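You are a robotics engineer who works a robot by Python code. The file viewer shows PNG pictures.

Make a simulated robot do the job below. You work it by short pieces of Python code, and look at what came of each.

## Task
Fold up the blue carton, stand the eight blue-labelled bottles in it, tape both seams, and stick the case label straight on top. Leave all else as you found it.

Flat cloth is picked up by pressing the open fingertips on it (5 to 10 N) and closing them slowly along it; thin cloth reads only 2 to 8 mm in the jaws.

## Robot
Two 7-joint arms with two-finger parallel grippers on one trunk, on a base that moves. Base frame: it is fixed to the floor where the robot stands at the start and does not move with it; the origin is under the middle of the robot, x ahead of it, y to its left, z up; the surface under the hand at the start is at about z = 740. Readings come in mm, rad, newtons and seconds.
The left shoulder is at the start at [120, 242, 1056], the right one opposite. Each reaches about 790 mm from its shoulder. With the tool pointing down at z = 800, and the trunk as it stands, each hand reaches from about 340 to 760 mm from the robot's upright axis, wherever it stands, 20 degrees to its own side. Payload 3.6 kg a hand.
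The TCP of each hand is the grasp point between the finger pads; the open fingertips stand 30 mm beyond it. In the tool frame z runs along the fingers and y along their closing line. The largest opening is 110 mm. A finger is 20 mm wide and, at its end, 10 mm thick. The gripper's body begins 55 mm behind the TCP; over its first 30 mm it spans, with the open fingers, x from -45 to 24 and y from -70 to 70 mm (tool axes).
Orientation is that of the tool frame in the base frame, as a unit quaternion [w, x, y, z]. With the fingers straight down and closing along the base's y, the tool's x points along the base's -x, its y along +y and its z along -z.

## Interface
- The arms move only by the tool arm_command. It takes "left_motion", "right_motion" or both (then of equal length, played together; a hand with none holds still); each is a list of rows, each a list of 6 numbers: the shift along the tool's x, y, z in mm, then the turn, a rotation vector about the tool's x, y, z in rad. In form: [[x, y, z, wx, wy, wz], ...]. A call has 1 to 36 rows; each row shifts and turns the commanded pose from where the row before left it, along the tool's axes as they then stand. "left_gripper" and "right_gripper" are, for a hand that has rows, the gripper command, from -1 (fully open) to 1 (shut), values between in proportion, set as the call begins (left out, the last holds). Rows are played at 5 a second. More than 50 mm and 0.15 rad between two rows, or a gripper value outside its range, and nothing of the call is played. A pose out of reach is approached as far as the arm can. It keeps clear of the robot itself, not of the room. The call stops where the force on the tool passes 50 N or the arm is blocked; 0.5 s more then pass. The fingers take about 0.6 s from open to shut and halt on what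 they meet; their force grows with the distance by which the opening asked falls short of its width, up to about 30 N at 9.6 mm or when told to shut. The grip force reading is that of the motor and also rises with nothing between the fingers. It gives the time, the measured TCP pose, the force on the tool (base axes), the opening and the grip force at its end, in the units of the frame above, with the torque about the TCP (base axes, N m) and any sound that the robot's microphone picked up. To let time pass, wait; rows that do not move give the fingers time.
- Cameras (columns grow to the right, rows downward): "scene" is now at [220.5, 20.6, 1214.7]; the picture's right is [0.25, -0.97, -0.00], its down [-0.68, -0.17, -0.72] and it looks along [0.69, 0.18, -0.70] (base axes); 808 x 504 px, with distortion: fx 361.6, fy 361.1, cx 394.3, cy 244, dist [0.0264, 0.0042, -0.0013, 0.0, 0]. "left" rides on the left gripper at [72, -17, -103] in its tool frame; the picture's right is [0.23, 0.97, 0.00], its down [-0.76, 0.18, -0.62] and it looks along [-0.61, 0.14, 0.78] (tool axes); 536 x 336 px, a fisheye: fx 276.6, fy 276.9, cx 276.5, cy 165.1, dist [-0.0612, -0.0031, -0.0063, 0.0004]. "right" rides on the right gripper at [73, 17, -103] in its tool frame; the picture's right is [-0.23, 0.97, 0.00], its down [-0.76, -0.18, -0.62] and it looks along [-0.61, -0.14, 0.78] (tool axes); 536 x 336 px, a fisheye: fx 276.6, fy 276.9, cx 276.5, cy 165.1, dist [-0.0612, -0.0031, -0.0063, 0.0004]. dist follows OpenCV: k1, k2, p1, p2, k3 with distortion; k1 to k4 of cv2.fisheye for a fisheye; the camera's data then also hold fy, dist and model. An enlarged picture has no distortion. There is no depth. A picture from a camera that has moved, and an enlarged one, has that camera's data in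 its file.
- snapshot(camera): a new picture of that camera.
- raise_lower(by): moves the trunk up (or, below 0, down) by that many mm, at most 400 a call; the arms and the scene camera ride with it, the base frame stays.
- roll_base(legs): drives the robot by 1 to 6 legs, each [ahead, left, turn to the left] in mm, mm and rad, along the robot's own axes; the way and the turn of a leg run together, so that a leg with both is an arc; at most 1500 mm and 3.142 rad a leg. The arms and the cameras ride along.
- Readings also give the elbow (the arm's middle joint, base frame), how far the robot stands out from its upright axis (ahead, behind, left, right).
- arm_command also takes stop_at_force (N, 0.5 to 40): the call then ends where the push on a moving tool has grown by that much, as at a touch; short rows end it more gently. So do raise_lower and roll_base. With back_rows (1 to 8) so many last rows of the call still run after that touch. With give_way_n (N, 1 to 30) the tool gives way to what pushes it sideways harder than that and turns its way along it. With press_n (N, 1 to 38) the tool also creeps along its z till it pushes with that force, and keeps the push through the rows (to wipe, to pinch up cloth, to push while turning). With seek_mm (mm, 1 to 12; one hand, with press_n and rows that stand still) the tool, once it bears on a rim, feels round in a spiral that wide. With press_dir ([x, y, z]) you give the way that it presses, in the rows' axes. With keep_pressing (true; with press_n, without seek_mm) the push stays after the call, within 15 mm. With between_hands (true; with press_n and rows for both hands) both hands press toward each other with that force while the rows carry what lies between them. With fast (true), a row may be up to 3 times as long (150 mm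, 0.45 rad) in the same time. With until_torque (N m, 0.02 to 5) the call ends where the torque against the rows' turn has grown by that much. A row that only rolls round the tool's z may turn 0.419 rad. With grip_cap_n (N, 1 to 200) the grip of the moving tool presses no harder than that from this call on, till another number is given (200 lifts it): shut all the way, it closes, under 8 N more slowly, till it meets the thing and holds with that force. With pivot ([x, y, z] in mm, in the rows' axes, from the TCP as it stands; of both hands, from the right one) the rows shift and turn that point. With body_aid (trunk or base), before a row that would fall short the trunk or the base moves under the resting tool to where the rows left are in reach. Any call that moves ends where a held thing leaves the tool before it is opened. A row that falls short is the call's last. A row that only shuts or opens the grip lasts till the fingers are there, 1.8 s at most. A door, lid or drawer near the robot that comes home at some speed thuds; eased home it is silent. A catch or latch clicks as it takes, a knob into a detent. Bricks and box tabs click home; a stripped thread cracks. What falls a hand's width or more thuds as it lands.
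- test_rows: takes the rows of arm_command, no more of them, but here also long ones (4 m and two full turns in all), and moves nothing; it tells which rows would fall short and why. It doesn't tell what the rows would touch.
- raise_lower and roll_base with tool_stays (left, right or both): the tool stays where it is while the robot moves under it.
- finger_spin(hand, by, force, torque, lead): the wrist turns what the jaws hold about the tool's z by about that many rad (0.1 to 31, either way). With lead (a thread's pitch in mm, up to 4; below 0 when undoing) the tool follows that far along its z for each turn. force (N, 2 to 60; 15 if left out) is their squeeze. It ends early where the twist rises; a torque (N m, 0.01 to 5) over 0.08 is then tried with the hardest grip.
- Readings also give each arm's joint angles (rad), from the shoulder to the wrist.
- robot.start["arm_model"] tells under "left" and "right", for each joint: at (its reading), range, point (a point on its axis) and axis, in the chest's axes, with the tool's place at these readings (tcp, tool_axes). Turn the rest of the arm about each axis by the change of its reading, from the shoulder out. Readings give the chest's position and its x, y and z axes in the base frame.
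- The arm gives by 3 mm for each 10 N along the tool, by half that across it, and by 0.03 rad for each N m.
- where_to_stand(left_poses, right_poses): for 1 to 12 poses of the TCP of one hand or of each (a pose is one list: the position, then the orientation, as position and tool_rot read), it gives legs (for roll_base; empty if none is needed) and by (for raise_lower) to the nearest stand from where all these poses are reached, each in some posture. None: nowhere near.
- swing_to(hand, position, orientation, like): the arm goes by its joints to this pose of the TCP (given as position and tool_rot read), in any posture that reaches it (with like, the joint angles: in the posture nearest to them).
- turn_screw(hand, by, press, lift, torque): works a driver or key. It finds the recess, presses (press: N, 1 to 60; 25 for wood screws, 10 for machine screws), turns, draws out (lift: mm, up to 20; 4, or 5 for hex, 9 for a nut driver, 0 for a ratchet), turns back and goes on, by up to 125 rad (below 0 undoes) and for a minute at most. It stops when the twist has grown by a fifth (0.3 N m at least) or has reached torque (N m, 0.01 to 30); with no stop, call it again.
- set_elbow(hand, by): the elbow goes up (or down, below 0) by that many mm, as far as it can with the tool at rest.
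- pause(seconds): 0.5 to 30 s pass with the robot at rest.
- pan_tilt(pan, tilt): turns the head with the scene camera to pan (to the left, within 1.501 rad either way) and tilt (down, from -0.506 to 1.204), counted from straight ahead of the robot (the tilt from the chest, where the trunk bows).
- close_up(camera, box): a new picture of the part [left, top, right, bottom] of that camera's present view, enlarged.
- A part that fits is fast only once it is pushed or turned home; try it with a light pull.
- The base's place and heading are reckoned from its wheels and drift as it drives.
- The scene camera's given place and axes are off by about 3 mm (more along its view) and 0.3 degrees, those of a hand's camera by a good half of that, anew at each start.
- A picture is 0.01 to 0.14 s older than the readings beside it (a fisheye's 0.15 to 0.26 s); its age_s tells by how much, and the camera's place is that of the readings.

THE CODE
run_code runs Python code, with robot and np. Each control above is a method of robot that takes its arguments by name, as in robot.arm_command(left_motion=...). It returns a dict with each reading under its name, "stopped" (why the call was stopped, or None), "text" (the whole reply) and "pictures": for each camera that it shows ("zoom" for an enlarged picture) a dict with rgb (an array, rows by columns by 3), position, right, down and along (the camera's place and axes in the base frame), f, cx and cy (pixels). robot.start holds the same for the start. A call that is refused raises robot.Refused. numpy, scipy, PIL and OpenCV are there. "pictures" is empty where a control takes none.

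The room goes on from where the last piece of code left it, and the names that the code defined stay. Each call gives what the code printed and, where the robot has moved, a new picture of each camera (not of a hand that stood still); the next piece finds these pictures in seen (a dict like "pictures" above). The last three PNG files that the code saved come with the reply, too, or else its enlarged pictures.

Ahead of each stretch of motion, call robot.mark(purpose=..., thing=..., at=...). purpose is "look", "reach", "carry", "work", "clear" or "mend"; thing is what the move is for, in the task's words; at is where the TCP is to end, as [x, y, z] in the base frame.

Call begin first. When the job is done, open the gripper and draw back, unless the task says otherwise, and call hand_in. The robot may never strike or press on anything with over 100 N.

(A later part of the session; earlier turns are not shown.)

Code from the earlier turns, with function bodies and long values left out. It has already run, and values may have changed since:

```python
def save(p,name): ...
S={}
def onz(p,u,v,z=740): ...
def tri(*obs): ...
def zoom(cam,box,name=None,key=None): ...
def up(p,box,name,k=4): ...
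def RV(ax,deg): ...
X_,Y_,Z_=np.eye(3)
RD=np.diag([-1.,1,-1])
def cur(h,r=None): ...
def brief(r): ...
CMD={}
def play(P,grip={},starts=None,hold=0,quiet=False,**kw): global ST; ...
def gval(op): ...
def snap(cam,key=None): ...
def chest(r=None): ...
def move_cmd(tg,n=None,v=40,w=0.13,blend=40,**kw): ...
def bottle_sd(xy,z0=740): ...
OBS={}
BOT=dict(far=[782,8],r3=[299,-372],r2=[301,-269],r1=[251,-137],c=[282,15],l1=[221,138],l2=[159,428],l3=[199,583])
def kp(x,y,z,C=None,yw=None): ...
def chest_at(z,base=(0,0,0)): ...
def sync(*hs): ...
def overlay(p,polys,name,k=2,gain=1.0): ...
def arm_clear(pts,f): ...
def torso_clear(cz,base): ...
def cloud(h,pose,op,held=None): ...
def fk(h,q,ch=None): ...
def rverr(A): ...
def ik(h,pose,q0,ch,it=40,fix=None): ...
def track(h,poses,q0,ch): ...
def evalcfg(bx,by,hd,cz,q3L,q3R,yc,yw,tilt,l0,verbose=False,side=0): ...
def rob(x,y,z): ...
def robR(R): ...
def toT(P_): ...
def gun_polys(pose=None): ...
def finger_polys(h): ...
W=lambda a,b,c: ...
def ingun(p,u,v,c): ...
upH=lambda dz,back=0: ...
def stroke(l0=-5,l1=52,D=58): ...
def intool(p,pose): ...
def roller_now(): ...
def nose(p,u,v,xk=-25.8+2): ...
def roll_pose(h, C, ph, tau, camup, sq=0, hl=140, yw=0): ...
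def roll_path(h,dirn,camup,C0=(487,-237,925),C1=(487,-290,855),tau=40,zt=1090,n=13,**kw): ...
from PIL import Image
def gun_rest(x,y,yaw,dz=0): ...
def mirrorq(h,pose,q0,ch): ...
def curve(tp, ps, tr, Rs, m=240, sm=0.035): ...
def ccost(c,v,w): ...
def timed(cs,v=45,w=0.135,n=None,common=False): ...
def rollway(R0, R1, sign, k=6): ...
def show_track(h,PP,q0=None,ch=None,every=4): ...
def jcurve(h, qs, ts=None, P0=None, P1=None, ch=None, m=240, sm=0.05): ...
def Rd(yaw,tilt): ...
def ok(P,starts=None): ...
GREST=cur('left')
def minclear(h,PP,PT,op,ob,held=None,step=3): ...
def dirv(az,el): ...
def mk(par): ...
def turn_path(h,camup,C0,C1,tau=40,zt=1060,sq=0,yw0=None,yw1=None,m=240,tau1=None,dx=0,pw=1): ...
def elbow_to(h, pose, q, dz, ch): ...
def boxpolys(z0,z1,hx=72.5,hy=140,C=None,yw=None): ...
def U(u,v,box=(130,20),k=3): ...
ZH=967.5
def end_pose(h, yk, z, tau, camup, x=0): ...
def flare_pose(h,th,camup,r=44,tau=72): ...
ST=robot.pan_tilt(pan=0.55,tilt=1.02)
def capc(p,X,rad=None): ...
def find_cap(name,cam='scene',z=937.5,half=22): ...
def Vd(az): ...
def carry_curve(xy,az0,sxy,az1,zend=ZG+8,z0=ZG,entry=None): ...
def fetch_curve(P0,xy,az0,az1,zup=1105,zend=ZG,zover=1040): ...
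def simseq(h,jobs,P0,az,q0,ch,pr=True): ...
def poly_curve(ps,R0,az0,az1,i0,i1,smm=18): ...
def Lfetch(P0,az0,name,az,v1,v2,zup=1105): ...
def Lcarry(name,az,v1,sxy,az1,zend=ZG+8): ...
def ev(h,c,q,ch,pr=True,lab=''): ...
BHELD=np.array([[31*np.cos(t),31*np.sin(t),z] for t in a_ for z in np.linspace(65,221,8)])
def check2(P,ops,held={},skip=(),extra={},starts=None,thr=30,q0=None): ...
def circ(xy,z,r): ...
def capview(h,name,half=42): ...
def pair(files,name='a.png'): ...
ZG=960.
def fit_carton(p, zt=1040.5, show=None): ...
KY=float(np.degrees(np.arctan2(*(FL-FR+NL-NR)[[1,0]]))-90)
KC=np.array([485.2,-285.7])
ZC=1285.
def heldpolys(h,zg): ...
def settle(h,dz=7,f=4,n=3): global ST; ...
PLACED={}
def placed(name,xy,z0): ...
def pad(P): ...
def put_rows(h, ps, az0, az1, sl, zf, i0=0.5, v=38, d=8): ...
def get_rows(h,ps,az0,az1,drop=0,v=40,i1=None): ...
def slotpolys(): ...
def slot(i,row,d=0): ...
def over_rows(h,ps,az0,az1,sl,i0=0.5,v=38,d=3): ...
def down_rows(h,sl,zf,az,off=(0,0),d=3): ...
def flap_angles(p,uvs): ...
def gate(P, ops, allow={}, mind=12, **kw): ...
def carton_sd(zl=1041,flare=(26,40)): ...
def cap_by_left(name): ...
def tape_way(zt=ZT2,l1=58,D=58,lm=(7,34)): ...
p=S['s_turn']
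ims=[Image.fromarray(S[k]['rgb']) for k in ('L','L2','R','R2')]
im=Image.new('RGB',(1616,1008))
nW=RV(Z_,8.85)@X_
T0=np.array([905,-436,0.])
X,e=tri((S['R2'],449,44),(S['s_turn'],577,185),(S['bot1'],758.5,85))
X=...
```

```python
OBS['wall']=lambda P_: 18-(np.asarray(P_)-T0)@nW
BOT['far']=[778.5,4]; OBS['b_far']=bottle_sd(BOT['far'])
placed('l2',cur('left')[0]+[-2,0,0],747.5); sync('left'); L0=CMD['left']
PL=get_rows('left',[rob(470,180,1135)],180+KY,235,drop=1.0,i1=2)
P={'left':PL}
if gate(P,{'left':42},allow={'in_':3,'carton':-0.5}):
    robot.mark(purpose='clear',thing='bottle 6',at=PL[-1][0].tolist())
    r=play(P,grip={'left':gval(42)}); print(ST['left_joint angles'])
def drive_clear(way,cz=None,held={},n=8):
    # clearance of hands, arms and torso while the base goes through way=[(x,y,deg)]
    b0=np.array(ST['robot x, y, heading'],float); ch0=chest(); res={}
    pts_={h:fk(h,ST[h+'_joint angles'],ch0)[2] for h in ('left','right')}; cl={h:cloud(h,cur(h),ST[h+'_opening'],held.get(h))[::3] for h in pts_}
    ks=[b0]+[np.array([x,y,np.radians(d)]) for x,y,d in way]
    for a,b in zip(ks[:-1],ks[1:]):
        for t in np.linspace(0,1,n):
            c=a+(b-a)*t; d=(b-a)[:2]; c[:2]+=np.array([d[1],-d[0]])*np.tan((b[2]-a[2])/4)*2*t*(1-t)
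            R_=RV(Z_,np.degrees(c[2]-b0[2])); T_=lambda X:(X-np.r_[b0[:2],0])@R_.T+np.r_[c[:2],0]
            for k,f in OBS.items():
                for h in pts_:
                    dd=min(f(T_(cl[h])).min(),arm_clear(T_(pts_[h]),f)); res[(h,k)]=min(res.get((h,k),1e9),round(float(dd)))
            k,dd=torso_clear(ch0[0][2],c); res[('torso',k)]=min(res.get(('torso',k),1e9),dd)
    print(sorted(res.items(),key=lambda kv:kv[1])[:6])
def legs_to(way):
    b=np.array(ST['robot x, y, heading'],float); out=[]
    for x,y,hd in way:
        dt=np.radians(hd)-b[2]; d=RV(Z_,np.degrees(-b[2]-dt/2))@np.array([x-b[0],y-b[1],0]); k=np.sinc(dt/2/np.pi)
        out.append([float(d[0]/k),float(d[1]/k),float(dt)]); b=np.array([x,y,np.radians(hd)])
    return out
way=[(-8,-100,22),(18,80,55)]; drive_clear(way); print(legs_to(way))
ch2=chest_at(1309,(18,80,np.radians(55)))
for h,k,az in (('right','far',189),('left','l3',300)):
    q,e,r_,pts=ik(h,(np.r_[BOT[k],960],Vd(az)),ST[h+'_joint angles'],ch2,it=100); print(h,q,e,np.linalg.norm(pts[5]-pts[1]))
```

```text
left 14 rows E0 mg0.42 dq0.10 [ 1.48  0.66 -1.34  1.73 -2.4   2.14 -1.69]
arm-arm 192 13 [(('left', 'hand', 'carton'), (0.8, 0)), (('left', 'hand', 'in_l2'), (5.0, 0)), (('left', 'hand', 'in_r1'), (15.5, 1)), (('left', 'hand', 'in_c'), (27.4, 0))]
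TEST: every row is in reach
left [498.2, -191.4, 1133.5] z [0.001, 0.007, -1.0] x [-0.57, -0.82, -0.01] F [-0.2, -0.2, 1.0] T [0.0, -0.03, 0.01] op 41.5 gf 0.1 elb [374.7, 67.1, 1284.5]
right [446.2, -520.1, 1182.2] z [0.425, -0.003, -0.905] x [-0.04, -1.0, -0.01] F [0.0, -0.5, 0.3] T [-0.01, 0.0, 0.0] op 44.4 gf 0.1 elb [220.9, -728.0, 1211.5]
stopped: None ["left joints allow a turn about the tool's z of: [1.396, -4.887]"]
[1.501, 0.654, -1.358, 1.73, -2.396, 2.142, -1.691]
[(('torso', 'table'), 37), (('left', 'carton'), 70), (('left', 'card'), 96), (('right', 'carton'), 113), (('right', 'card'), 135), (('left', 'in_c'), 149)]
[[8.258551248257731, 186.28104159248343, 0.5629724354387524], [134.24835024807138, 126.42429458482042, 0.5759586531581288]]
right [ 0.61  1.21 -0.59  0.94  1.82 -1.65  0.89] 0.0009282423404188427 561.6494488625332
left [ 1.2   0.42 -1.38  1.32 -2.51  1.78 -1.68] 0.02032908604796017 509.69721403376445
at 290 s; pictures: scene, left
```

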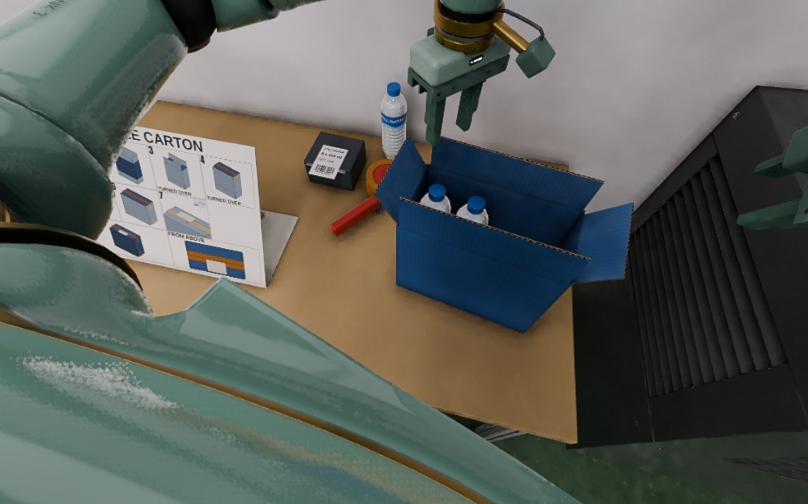

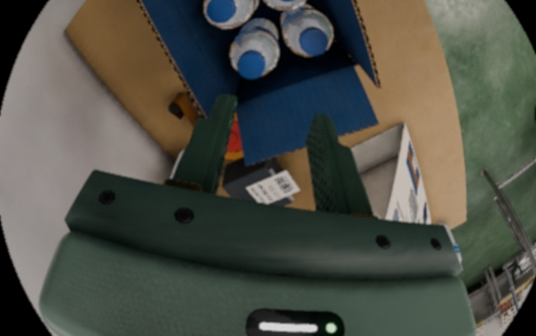

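```python
way=[(-12,-100,22),(10,80,55)]
robot.mark(purpose='reach',thing='bottles 7 and 8',at=[778,4,961])
ST=robot.roll_base(legs=legs_to(way)); brief(ST); print(ST['robot x, y, heading'])
ST=robot.pan_tilt(pan=-0.42,tilt=0.72)
```

```text
left [121.5, 574.8, 1134.2] z [-0.005, 0.003, -1.0] x [0.51, -0.86, -0.01] F [-0.6, -0.3, 0.5] T [0.01, 0.01, 0.02] op 41.5 gf 0.2 elb [-160.7, 568.5, 1284.7]
right [403.0, 394.9, 1183.0] z [0.177, 0.388, -0.905] x [0.9, -0.44, -0.01] F [0.8, 0.3, -0.6] T [0.0, -0.01, 0.0] op 44.4 gf 0.2 elb [500.0, 108.0, 1208.7]
stopped: None []
[7.6, 85.6, 0.98]
at 296 s; pictures: scene, right, left
```

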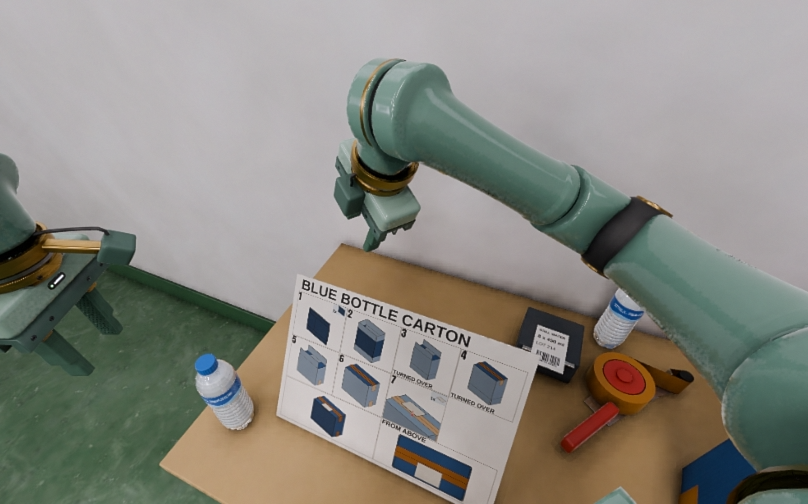

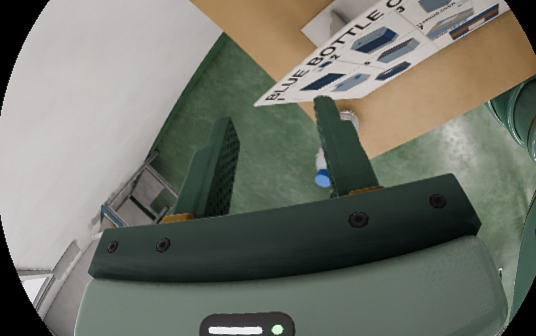

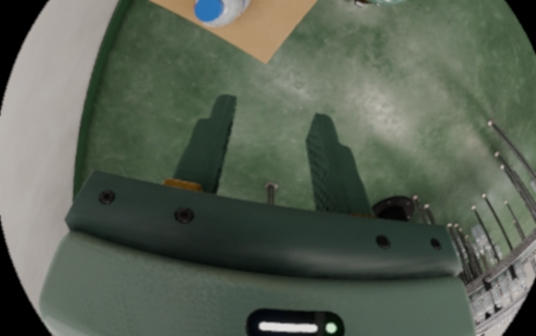

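```python
p=seen['scene']; S['s2c']=p
print('table corners',onz(p,343,243,740),onz(p,160,464,740),'(720,745),(70,645)')
print('disp front right',onz(p,569,383,740),'(618,50)')
u,v,a=capc(p,np.r_[BOT['l3'],937.5]); X=onz(p,u,v,937); print('l3',X,a); 
u2,v2,a2=capc(seen['left'],X); print(onz(seen['left'],u2,v2,937),a2)
BOT['l3']=X[:2].tolist(); OBS['b_l3']=bottle_sd(BOT['l3'])
pz=zoom('scene',[495,290,625,390],None,'lab_s2c'); save(pz,'a.png')
sync(); R0=CMD['right']; L0=CMD['left']; xy=np.array(BOT['l3']); fb=np.array(BOT['far'])
pre=np.r_[fb-35*nW[:2],1005]
cR=curve([0,0.35,0.75,1],[R0[0],(560,260,1130),(690,60,1060),pre],[0,0.85,1],[R0[1],Vd(188.85),Vd(188.85)],sm=0.05)
azL=np.degrees(np.arctan2(L0[1][1,0],L0[1][0,0]))%360; print(azL)
cL=poly_curve([L0[0],np.r_[xy+[-10,0],1060],np.r_[xy,992]],L0[1],azL,360,0,1.8,smm=15)
P=timed({'left':cL,'right':cR},v=40); show_track('right',P['right']); 
good=gate(P,{'left':60,'right':60},thr=70)
```

```text
table corners [728.59 742.5  740.  ] [ 76.48 644.29 740.  ] (720,745),(70,645)
disp front right [625.35  52.26 740.  ] (618,50)
l3 [205.27 589.63 937.  ] 360
[208.23 592.63 937.  ] 457
300.9219930885248
right rows 22 E0 margin 0.42 maxstep 0.12
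   0 [ 1.17  0.62 -0.86  2.05  1.9  -2.39  0.33] [ 506.   99. 1211.]
   4 [ 1.07  0.88 -0.81  2.09  1.88 -2.3   0.62] [ 528.   19. 1216.]
   8 [ 0.93  1.12 -0.73  2.03  1.85 -2.14  0.82] [ 531.  -58. 1230.]
   12 [ 0.74  1.38 -0.67  1.92  1.85 -1.88  0.97] [ 520. -128. 1266.]
   16 [ 0.6   1.56 -0.71  1.7   1.94 -1.63  1.06] [ 508. -163. 1303.]
   20 [ 0.54  1.5  -0.76  1.29  2.03 -1.53  1.03] [ 510. -155. 1284.]
   21 [ 0.54  1.48 -0.76  1.22  2.03 -1.52  0.97] [ 511. -152. 1278.]
left 22 rows E0 mg0.20 dq0.05 [ 1.18  0.33 -1.24  1.26 -2.66  1.95 -0.76]
right 22 rows E0 mg0.42 dq0.12 [ 0.54  1.48 -0.76  1.22  2.03 -1.52  0.97]
arm-arm 202 0 [(('left', 'hand', 'b_l3'), (20.6, 21)), (('right', 'hand', 'b_far'), (36.3, 21)), (('right', 'hand', 'wall'), (62.3, 21)), (('right', 'arm', 'wall'), (65.4, 21))]
TEST: every row is in reach
at 296 s; pictures: scene, a.png
```

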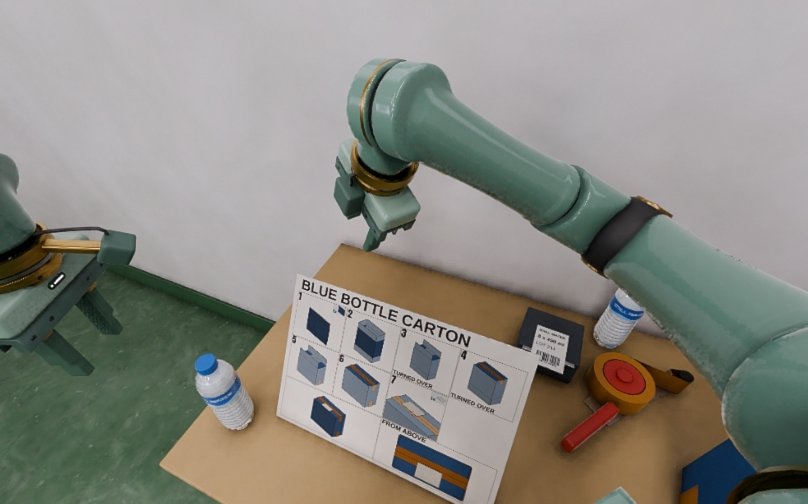

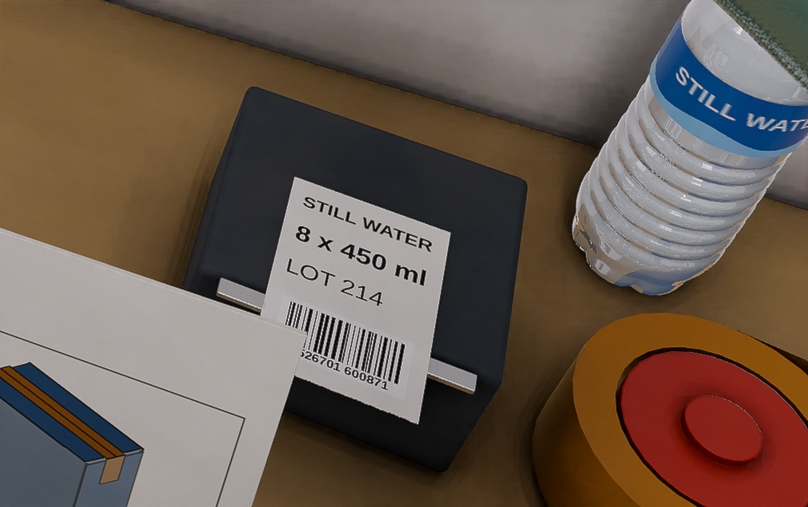

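```python
if good:
    robot.mark(purpose='reach',thing='bottles 7 and 8',at=pre.tolist())
    r=play(P,grip={'left':gval(60),'right':gval(60)})
    BOT['far']=[785,5]
    u,v,a=capc(snap('right'),np.r_[BOT['far'],937.5]); XF=onz(snap('right'),u,v,936.5); print('far',XF,a)
    xy=cap_by_left('l3')
```

```text
left [206.7, 588.7, 993.1] z [0.004, -0.0, -1.0] x [1.0, -0.0, 0.0] F [-0.5, 0.4, -0.3] T [-0.01, 0.02, 0.03] op 59.5 gf 0.0 elb [-76.3, 539.6, 1204.0]
right [742.8, 2.7, 1002.7] z [-0.004, 0.006, -1.0] x [-0.99, -0.16, 0.0] F [0.3, -0.1, 0.2] T [0.02, 0.04, -0.02] op 60.5 gf 0.0 elb [510.2, -152.0, 1273.9]
stopped: None ["left joints allow a turn about the tool's z of: [2.443, -3.84]", "right joints allow a turn about the tool's z of: [1.92, -4.014]"]
far [781.42   2.41 936.5 ] 1472
l3 [205.27 590.89 936.5 ] [205.26936987200074, 589.6328236136324] 1739 (np.float64(273.54744105807936), np.float64(99.55721679125935))
at 301 s; pictures: scene, right, left
```

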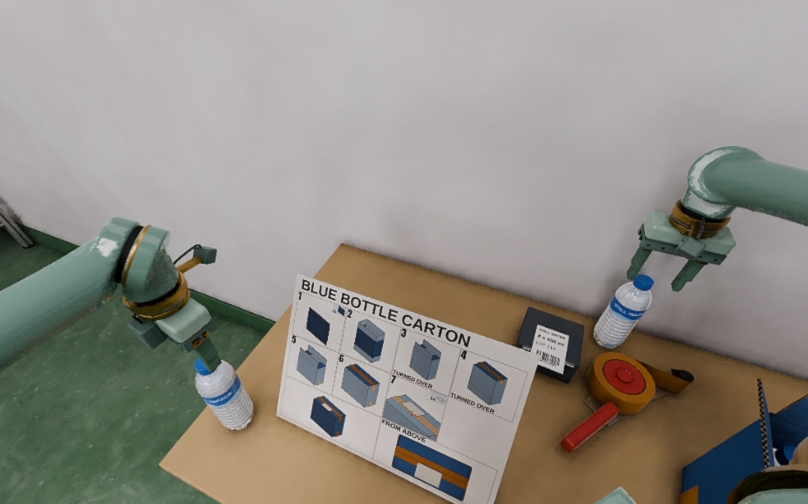

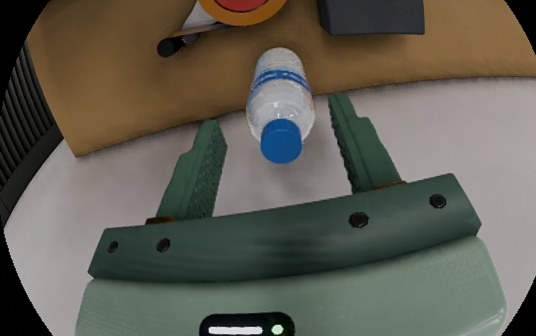

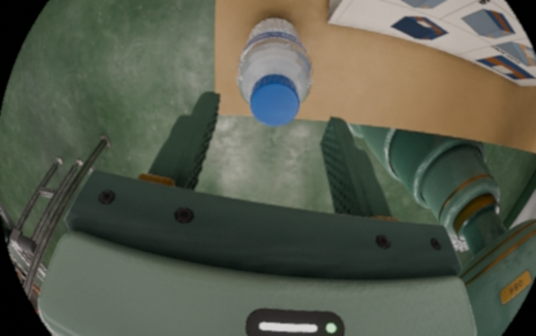

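```python
pz,u,v,a=find_cap('far'); XH=onz(pz,u,v,936.5); print(XH,tri((pz,u,v),(snap('right'),*capc(snap('right'),XF)[:2])))
fb=0.7*XF[:2]+0.3*XH[:2]; BOT['far']=fb.tolist(); BOT['l3']=xy.tolist(); OBS['b_far']=bottle_sd(fb); OBS['b_l3']=bottle_sd(xy)
RF=RV(Z_,8.85)@RV(Y_,-3)@RD
sync(); R0=CMD['right']; L0=CMD['left']; g=np.r_[fb-1.2*nW[:2],ZG]
cR=curve([0,0.55,1],[R0[0],g+[-2,0,28],g],[0,0.6,1],[R0[1],RF,RF],sm=0.08)
cL=poly_curve([L0[0],np.r_[xy,980],np.r_[xy,ZG]],L0[1],360,360,0,1,smm=4)
P=timed({'left':cL,'right':cR},n=7)
if gate(P,{'left':60,'right':60},mind=8,thr=50):
    robot.mark(purpose='reach',thing='bottles 7 and 8',at=g.tolist())
    r=play(P); print(g)
```

```text
[782.55   5.51 936.5 ] (array([783.16,   3.8 , 935.16]), [1.6, 1.6])
left 7 rows E0 mg0.34 dq0.01 [ 1.2   0.33 -1.37  1.2  -2.52  1.77 -0.68]
right 7 rows E0 mg0.84 dq0.07 [ 0.63  1.28 -0.76  0.93  1.87 -1.48  0.81]
arm-arm 371 0 [(('right', 'hand', 'b_far'), (11.9, 6)), (('left', 'hand', 'b_l3'), (12.0, 6)), (('right', 'hand', 'wall'), (31.3, 6)), (('right', 'arm', 'wall'), (38.5, 6))]
TEST: every row is in reach
left [203.7, 593.1, 959.2] z [-0.002, -0.002, -1.0] x [1.0, -0.0, -0.0] F [-0.2, 0.4, -1.0] T [-0.01, 0.0, 0.02] op 59.5 gf 0.1 elb [-74.7, 530.0, 1192.1]
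right [783.0, 0.7, 962.9] z [0.056, -0.002, -0.998] x [-0.99, -0.16, -0.06] F [0.3, 0.1, -0.6] T [-0.02, 0.03, 0.01] op 60.5 gf 0.1 elb [517.5, -113.4, 1231.9]
stopped: None ["left joints allow a turn about the tool's z of: [2.443, -3.84]", "right joints allow a turn about the tool's z of: [2.094, -3.84]"]
[780.57   3.16 960.  ]
at 303 s; pictures: scene, right, left, 445_zoom.png
```

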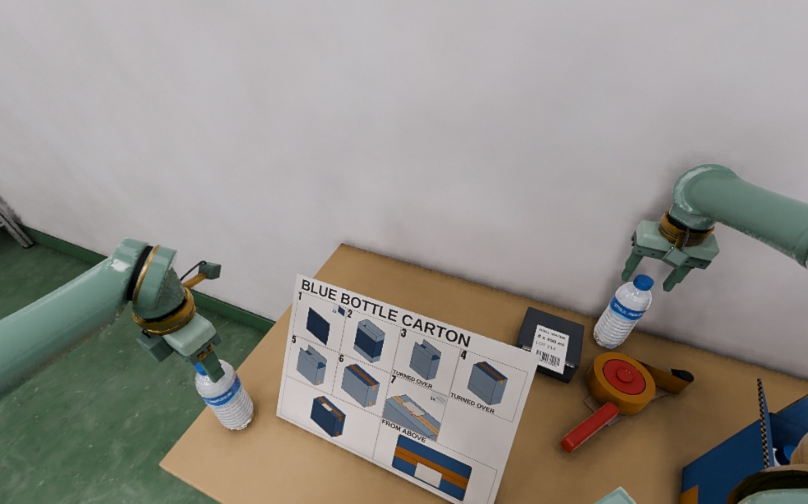

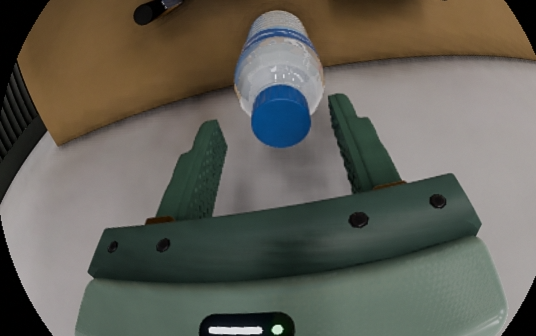

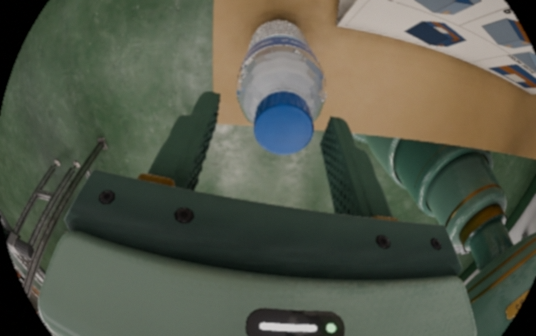

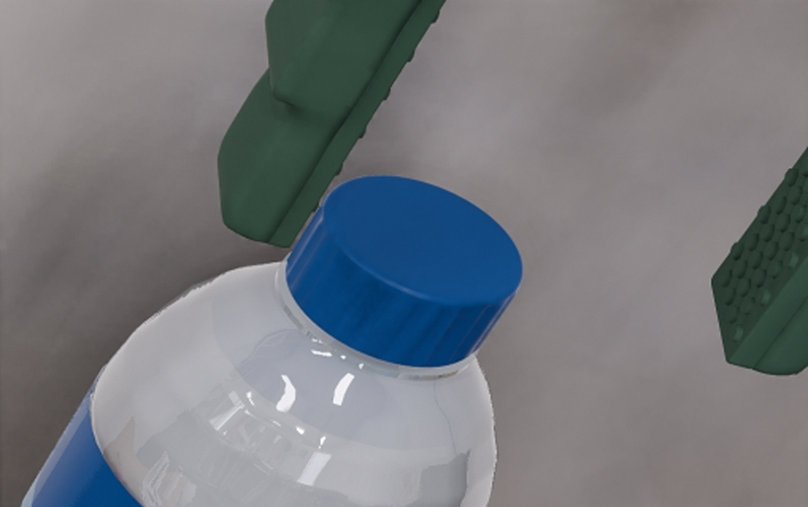

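```python
sync()
robot.mark(purpose='reach',thing='bottles 7 and 8',at=g.tolist())
r=move_cmd({'right':[(g+[0,0,-0.5],RF)],'left':[(np.r_[xy,959.2],Vd(360))]},n=2,quiet=True); print(cur('left')[0],cur('right')[0])
sync(); R0=CMD['right']; L0=CMD['left']; zgR=R0[0][2]; zgL=L0[0][2]; RGR=R0[1]
del OBS['b_far']; del OBS['b_l3']
hd=np.degrees(ST['robot x, y, heading'][2])
BHR=(BHELD@Vd(189).T)@RGR
azs=np.linspace(0,170,5)
cR=curve([0,0.06,0.42,0.7,1],[R0[0],R0[0]+[-4,0,35],(700,70,1180),(600,200,1285),rob(470,-250,1295)],np.r_[0,np.linspace(0.17,1,5)],[RGR]+[RV(Z_,a)@RGR for a in azs],sm=0.03)
cL=poly_curve([L0[0],L0[0]+[0,0,60],rob(500,190,1180),rob(460,260,1295)],L0[1],360,365+hd,1,3)
P=timed({'left':cL,'right':cR},v=36,w=0.13); P={h:[CMD[h]]*3+P[h] for h in P}
show_track('right',P['right'])
if gate(P,{'left':30,'right':30},held={'left':BHELD,'right':BHR},thr=60):
    robot.mark(purpose='carry',thing='bottles 7 and 8 to the carton',at=P['right'][-1][0].tolist())
    r=play(P,grip={'left':1,'right':1}); print(ST['left_joint angles'],ST['right_joint angles'])
    drive_clear([(-15,-130,25),(0,-360,-5)],held={'left':BHELD,'right':BHR})
```

```text
[205.9 591.2 958.8] [780.8   3.4 958.7]
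right rows 30 E0 margin 0.02 maxstep 0.15
   0 [ 0.63  1.27 -0.75  0.91  1.87 -1.49  0.81] [ 518. -112. 1229.]
   4 [ 0.63  1.38 -0.74  1.08  1.94 -1.56  0.93] [ 517. -132. 1256.]
   8 [ 0.71  1.53 -0.68  1.41  2.1  -1.81  0.9 ] [ 510. -158. 1301.]
   12 [ 0.85  1.51 -0.57  1.53  2.28 -2.17  0.7 ] [ 513. -153. 1304.]
   16 [ 1.17  1.33 -0.65  1.62  2.63 -2.68  0.8 ] [ 532. -104. 1292.]
   20 [ 1.72  1.19 -1.17  1.63  2.83 -2.71  0.56] [ 542.  -55. 1336.]
   24 [ 1.8   1.   -1.26  1.64  2.84 -2.63  0.2 ] [ 542.    3. 1353.]
   28 [ 1.8   0.78 -1.26  1.58  2.84 -2.62 -0.13] [ 530.   70. 1362.]
   29 [ 1.8   0.75 -1.26  1.56  2.84 -2.63 -0.17] [ 527.   78. 1363.]
left 30 rows E0 mg0.26 dq0.04 [ 1.83  0.8  -1.29  1.64 -2.46  2.61 -0.09]
right 30 rows E0 mg0.02 dq0.15 [ 1.8   0.75 -1.26  1.56  2.84 -2.63 -0.17]
arm-arm 371 0 [(('right', 'held', 'disp'), (27.9, 5)), (('right', 'hand', 'wall'), (30.6, 0)), (('right', 'arm', 'wall'), (37.4, 0)), (('right', 'held', 'gun'), (37.5, 5)), (('right', 'held', 'wall'), (42.1, 0)), (('left', 'held', 'card'), (43.0, 3))]
TEST: every row is in reach
left [47.8, 610.8, 1295.8] z [0.0, 0.0, -1.0] x [0.49, 0.87, 0.0] F [-0.3, -0.2, -4.2] T [0.01, 0.02, 0.03] op 30.2 gf 29.5 elb [-218.6, 558.4, 1379.9]
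right [475.6, 335.2, 1293.0] z [-0.048, -0.007, -0.999] x [1.0, -0.03, -0.05] F [-0.1, -0.5, -4.1] T [0.02, 0.03, 0.03] op 30.1 gf 29.8 elb [521.6, 67.1, 1385.3]
stopped: None ["left joints allow a turn about the tool's z of: [3.142, -3.142]", "right joints allow a turn about the tool's z of: [4.014, -2.793]"]
[1.911, 0.815, -1.4, 1.644, -2.311, 2.489, -0.003] [1.923, 0.778, -1.442, 1.573, 2.773, -2.431, -0.339]
[(('right', 'carton'), 31), (('left', 'carton'), 44), (('torso', 'table'), 47), (('left', 'card'), 71), (('right', 'card'), 71), (('right', 'in_c'), 117)]
at 312 s; pictures: scene, right, left
```

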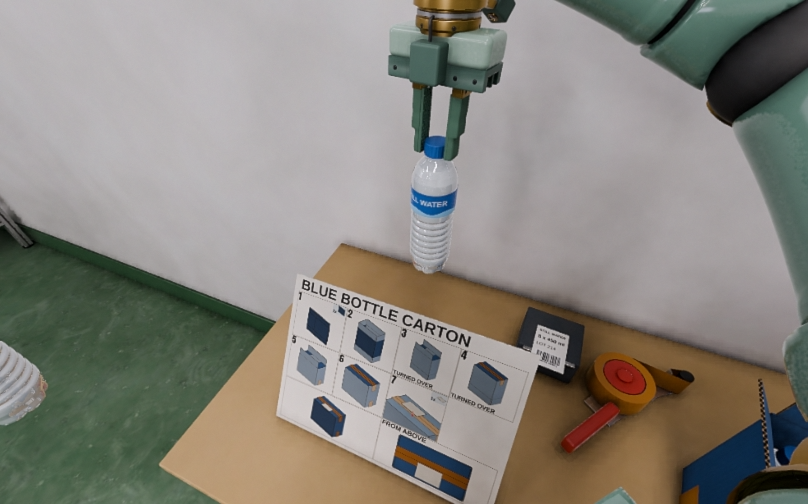

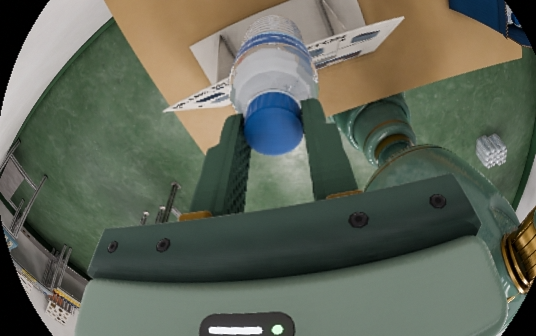

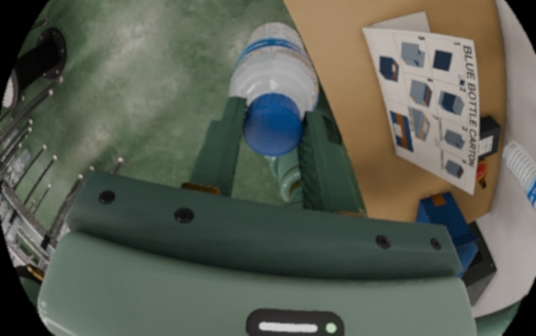

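```python
X=onz(seen['right'],491,150,100); print(X)
way=[(-18,-130,25),(0,-360,-5)]
if np.hypot(X[0],X[1]+360)>650:
    robot.mark(purpose='carry',thing='bottles 7 and 8 to the carton',at=np.r_[slot(0,1),1293].tolist())
    ST=robot.roll_base(legs=legs_to(way)); brief(ST); print(ST['robot x, y, heading'])
    ST=robot.pan_tilt(pan=0.2,tilt=0.72)
```

```text
[ -856.11 -1134.29   100.  ]
left [469.1, -149.7, 1296.9] z [-0.002, -0.002, -1.0] x [1.0, 0.0, -0.0] F [-0.4, 0.1, -3.9] T [0.03, 0.0, 0.03] op 30.2 gf 30.0 elb [295.8, 56.0, 1382.5]
right [439.6, -658.3, 1293.6] z [-0.03, 0.039, -0.999] x [0.47, -0.88, -0.05] F [-0.2, -0.3, -5.4] T [0.01, -0.01, -0.04] op 30.1 gf 29.7 elb [228.6, -829.3, 1383.2]
stopped: None []
[-7.5, -372.3, -0.082]
at 318 s; pictures: scene, right, left
```

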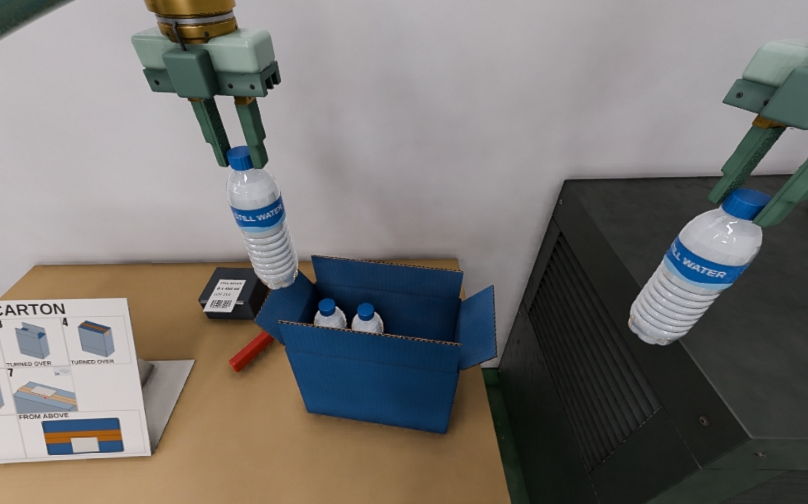

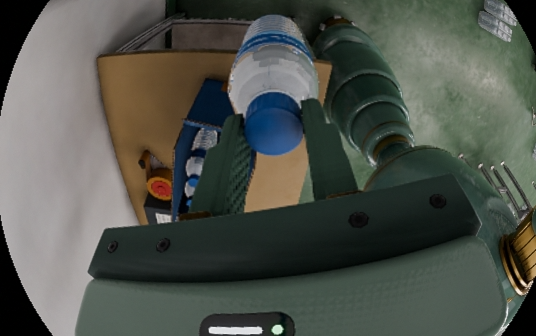

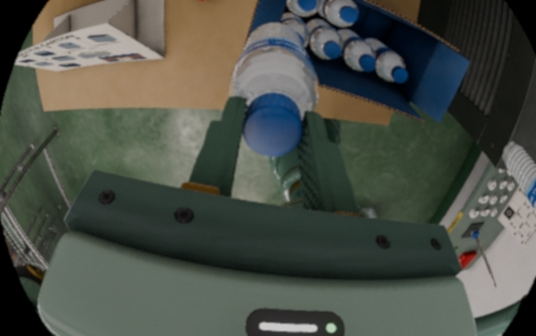

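```python
S['s3']=seen['scene']
pz=zoom('scene',[250,240,510,400],None,'k2'); up(pz,(0,0,808,400),'a.png',2)
fit_carton(pz,show='b.png')
```

```text
at 318 s; pictures: a.png, b.png
```

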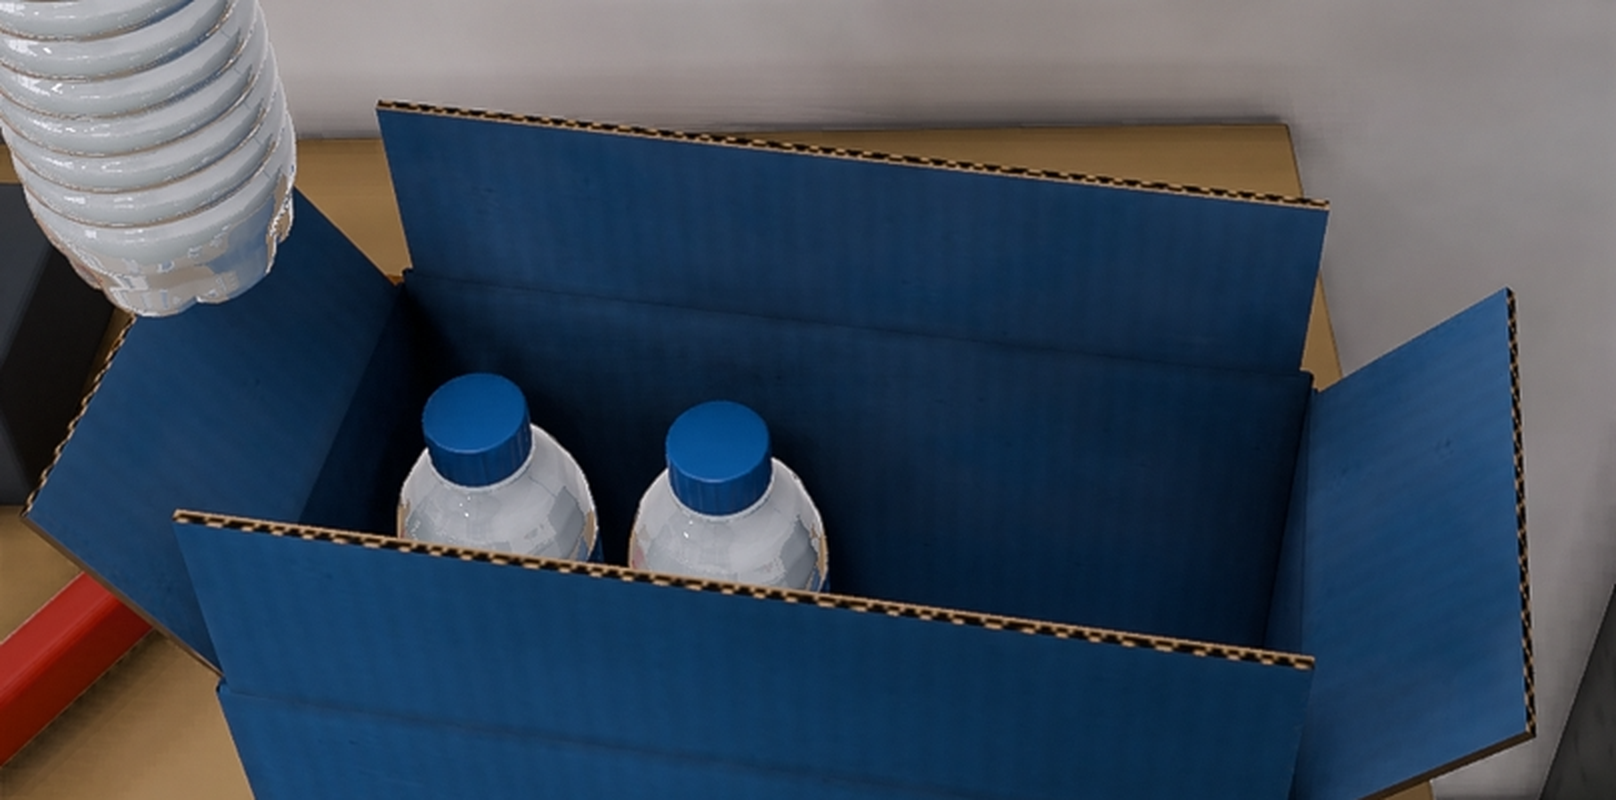

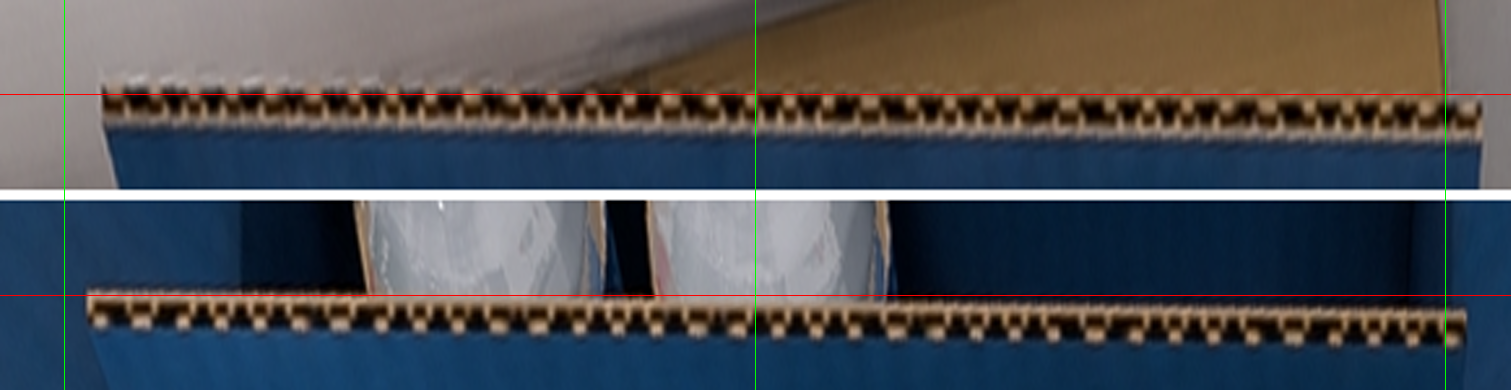

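```python
def remap(KCn,KYn,keys=None):
    # odometry drift: shift everything known with the carton
    global KC,KY,GREST,T0,nW
    R_=RV(Z_,KYn-KY); c0=np.r_[KC,0]; c1=np.r_[KCn,0]
    fw=lambda X:(np.asarray(X,float)-c0)@R_.T+c1
    for k in list(OBS):
        if k in ('carton','wall'): continue
        OBS[k]=(lambda f,R_=R_,c0=c0,c1=c1:(lambda P_:f((np.asarray(P_)-c1)@R_+c0)))(OBS[k])
    for k in PLACED: PLACED[k]=fw(np.r_[PLACED[k],0])[:2]
    GREST=(fw(GREST[0]),R_@GREST[1]); T0=fw(T0); nW=R_@nW
    KC=np.array(KCn,float); KY=KYn
remap((483.1,-291.4),-1.55); OBS['carton']=carton_sd()
sync(); R0=CMD['right']
RP=RV(Z_,360+KY-188.85)@RGR
offR=(RP[:,2]*0-RV(Z_,360+KY-188.85)@np.r_[1.2*RV(Z_,8.85)[:2,0],0])[:2]; print(offR)
e=slot(0,1,5)+offR
cR=curve([0,0.9,1],[R0[0],np.r_[e,ZC+8],np.r_[e,ZC-10]],[0,0.85,1],[R0[1],RP,RP],sm=0.04)
P=timed({'right':cR},v=36)
dn=[(np.r_[slot(0,1)+offR,z],RP) for z in (1200,1100,1000,964)]
show_track('right',P['right']+dn); ok({'right':P['right']+dn})
if gate(P,{'right':30},held={'left':BHELD,'right':BHR},thr=60):
    robot.mark(purpose='carry',thing='bottle 7 into the carton',at=dn[-1][0].tolist())
    r=play(P); print(CMD['right'][0])
    pz=zoom('right',[120,0,410,180],None,'h2')
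    p_,R_=cur('right'); hp=[circ((p_[:2]-offR),p_[2]-(zgR-740)+z,r_) for r_,z in ((15,205),(30.5,140),(31,15))]
    overlay(pz,hp+slotpolys(),'tmp2.png',k=1,gain=1.6); pz=zoom('scene',[340,100,560,360],None,'h1'); overlay(pz,hp+slotpolys(),'tmp1.png',k=1,gain=1.3); pair(['tmp1.png','tmp2.png'])
```

```text
[ 1.2  -0.03]
right rows 14 E0 margin 0.09 maxstep 0.49
   0 [ 1.91  0.74 -1.42  1.55  2.77 -2.44 -0.38] [ 241. -822. 1383.]
   4 [ 1.82  0.35 -1.29  1.32  2.75 -2.56 -0.65] [ 305. -720. 1375.]
   8 [ 1.78 -0.14 -1.11  0.78  2.57 -2.72 -1.09] [ 321. -570. 1369.]
   12 [ 1.03 -0.23 -0.69  0.86  1.29 -2.27 -1.68] [ 282. -546. 1160.]
   13 [ 1.02 -0.24 -0.73  0.77  1.2  -2.09 -1.8 ] [ 279. -544. 1156.]
TEST: every row is in reach
right 10 rows E0 mg0.09 dq0.16 [ 1.74 -0.15 -1.08  0.8   2.5  -2.72 -1.09]
arm-arm 109 9 [(('right', 'held', 'carton'), (15.1, 9))]
TEST: every row is in reach
left [469.9, -149.2, 1296.1] z [-0.002, -0.004, -1.0] x [1.0, 0.0, -0.0] F [-0.5, -0.6, -4.2] T [-0.03, 0.0, 0.0] op 30.2 gf 29.8 elb [290.3, 55.6, 1381.1]
right [511.4, -385.0, 1272.8] z [-0.048, -0.007, -0.999] x [1.0, -0.03, -0.05] F [0.7, -0.2, -4.6] T [0.03, 0.02, -0.04] op 30.1 gf 29.6 elb [322.3, -574.2, 1370.6]
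stopped: None ["right joints allow a turn about the tool's z of: [4.538, -1.92]"]
[ 511.71 -387.71 1275.  ]
at 321 s; pictures: scene, right, a.png
```

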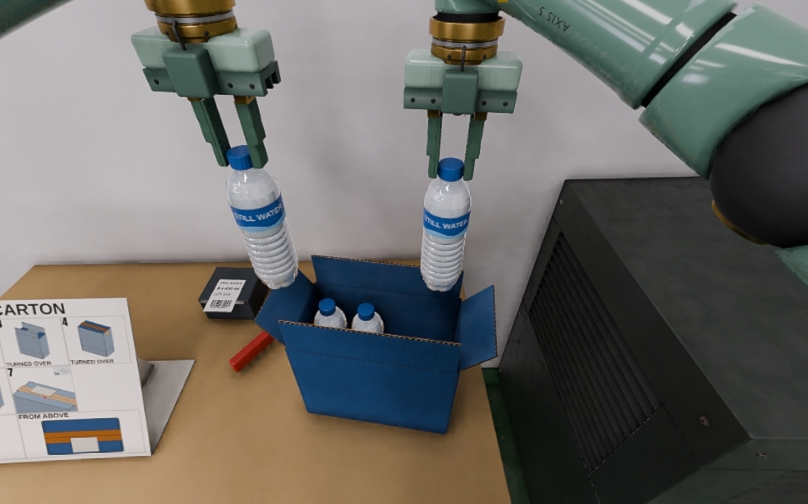

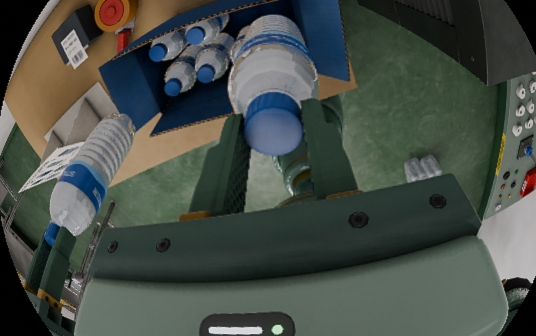

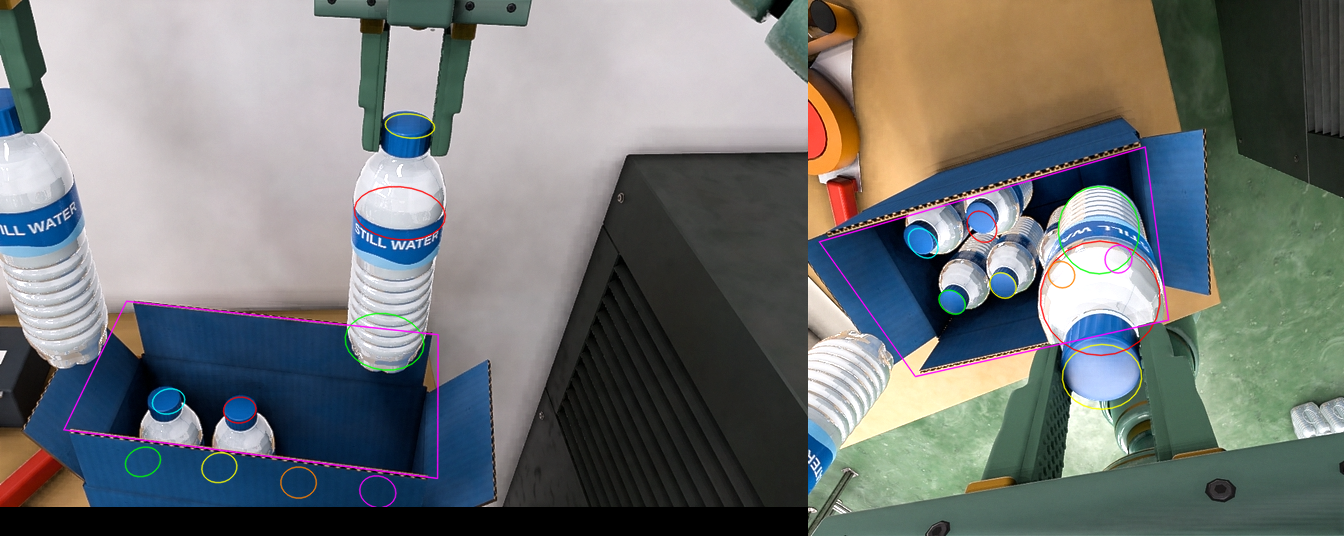

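```python
sync('right'); R0=CMD['right']; s_=slot(0,1)+np.array([-0.8,0.5]); zf=zgR+7.3-1.5
cv=curve([0,0.15,0.42,1],[R0[0],np.r_[slot(0,1,4),1230],np.r_[s_,1145],np.r_[s_,zf+4]],[0,0.2,1],[R0[1],RP,RP],sm=0.04)
P={'right':timed({'right':cv},v=32)['right']+[(np.r_[s_,zf],RP)]}
if gate(P,{'right':30},held={'left':BHELD,'right':BHR},mind=0.5):
    robot.mark(purpose='carry',thing='bottle 7 into the carton',at=P['right'][-1][0].tolist())
    r=play(P); print(CMD['right'][0],zgR,ST['right_joint angles'])
```

```text
right 13 rows E0 mg0.29 dq0.09 [ 1.18 -0.11 -1.23  0.8   1.62 -1.89 -1.73]
arm-arm 107 0 [(('right', 'held', 'in_r3'), (2.5, 12)), (('right', 'held', 'carton'), (4.6, 5)), (('right', 'hand', 'carton'), (4.9, 12)), (('right', 'hand', 'in_r3'), (26.3, 12))]
TEST: every row is in reach
left [469.8, -149.2, 1296.0] z [-0.002, -0.004, -1.0] x [1.0, 0.0, -0.0] F [-0.4, 0.5, -4.6] T [0.0, -0.02, 0.03] op 30.2 gf 29.5 elb [290.3, 55.6, 1381.1]
right [513.0, -395.2, 967.1] z [-0.05, 0.001, -0.999] x [1.0, -0.03, -0.05] F [-0.3, -0.9, -3.3] T [-0.02, 0.02, 0.02] op 30.1 gf 30.1 elb [303.2, -581.4, 1184.6]
stopped: None ["right joints allow a turn about the tool's z of: [4.712, -1.222]"]
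[ 514.57 -392.31  964.5 ] 958.7 [1.178, -0.093, -1.23, 0.834, 1.634, -1.901, -1.716]
at 325 s; pictures: scene, right
```

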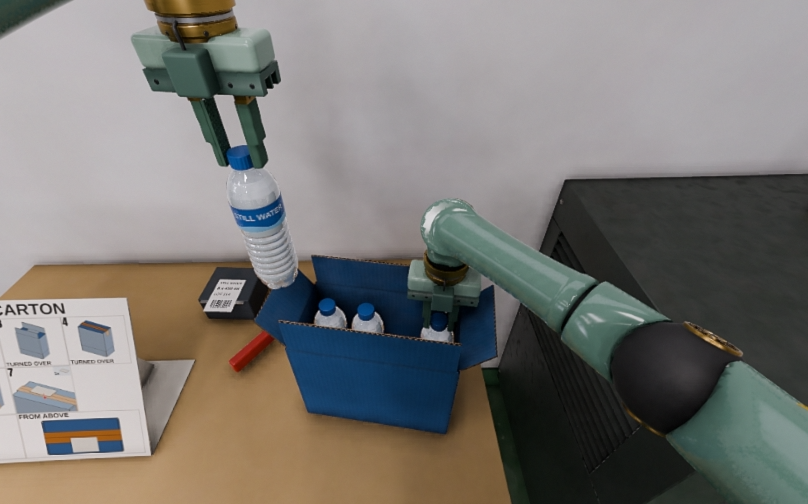

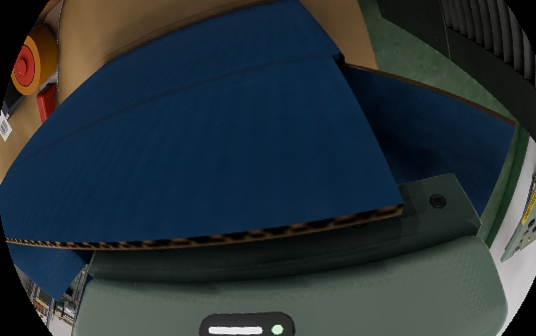

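```python
AZP={'right':270,'left':90}
def pinch_pose(h,yk,zn,p,w,xn=-4,az=None):
    # near fingertip: inner face at xn, lowest edge at height zn, at +-yk; hand pitched forward by p, opening w
    sd=1 if h=='left' else -1; R=RV(Z_,KY)@RV(Y_,-p)@Vd(az or AZP[h]); pr=np.radians(p)
    M=kp(xn+w/2*np.cos(pr),sd*yk,zn+(10+w/2)*np.sin(pr))
    return (M-30*R[:,2],R)
def short_tip(th,r=48):
    t=np.radians(th)
    if th<=0: return 138.5-70.5*np.sin(t)+10.5,ZH+70.5*np.cos(t)-(70.5-r)
    return 138.5-r*np.sin(t)+1.5*np.cos(t)+8.5*(1-np.clip((th-80)/16,0,1)*0.6),ZH+r*np.cos(t)+1.5*np.sin(t)
placed('far',cur('right')[0]+[-1,0,0],747.5); sync(); R0=CMD['right']; L0=CMD['left']
c0=(R0[0]+[0,1,-1.5],R0[1]); W1=pinch_pose('right',215,1002,22,106)
cR=curve([0,0.36,0.74,1],[c0[0],np.r_[c0[0][:2],1100],W1[0]+[5,8,62],W1[0]],[0,0.28,0.9,1],[c0[1],c0[1],W1[1],W1[1]],sm=0.035)
PR=[c0,c0]+timed({'right':cR},v=38)['right']
e=slot(1,1,3); cL=poly_curve([L0[0],np.r_[e,ZC+8],np.r_[e,ZC-10]],L0[1],360,360+KY,0,1,smm=10)
PL=[L0]*7+timed({'left':cL},v=28)['left']
P=pad({'left':PL,'right':PR}); show_track('right',P['right'])
if gate(P,{'left':30,'right':39},held={'left':BHELD},allow={'in_':3,'carton':0}):
    robot.mark(purpose='carry',thing='bottle 8 into the carton (the right hand lets go of bottle 7)',at=np.r_[slot(1,1),961].tolist())
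    r=play(P,grip={'right':gval(39)}); print(CMD['left'][0])
    pz=zoom('left',[130,0,420,180],None,'h2'); overlay(pz,heldpolys('left',zgL)+slotpolys(),'tmp2.png',k=1,gain=1.6)
    pz=zoom('scene',[290,100,510,360],None,'h1'); overlay(pz,heldpolys('left',zgL)+slotpolys(),'tmp1.png',k=1,gain=1.3); pair(['tmp1.png','tmp2.png'])
```

```text
right rows 19 E0 margin 0.30 maxstep 0.15
   0 [ 1.18 -0.1  -1.23  0.82  1.63 -1.9  -1.72] [ 302. -579. 1185.]
   4 [ 1.29 -0.05 -1.19  0.98  1.84 -2.13 -1.51] [ 316. -596. 1217.]
   8 [ 1.36  0.13 -1.19  1.28  1.91 -2.11 -0.96] [ 319. -654. 1237.]
   12 [ 1.34  0.34 -1.2   1.53  1.79 -2.   -0.49] [ 304. -718. 1235.]
   16 [ 1.29  0.43 -1.26  1.67  1.58 -1.91  0.02] [ 289. -744. 1219.]
   18 [ 1.22  0.44 -1.28  1.68  1.46 -1.85  0.11] [ 281. -745. 1201.]
left 19 rows E0 mg0.38 dq0.08 [ 1.83  0.28 -1.37  1.25 -2.37  2.39  0.15]
right 19 rows E0 mg0.30 dq0.15 [ 1.22  0.44 -1.28  1.68  1.46 -1.85  0.11]
arm-arm 86 15 [(('right', 'hand', 'in_far'), (2.8, 1)), (('right', 'hand', 'carton'), (3.6, 1)), (('left', 'held', 'carton'), (14.7, 18)), (('right', 'hand', 'in_r3'), (26.5, 1))]
TEST: every row is in reach
TOO NEAR right hand in_far 2.8 1
at 325 s; pictures: scene
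```

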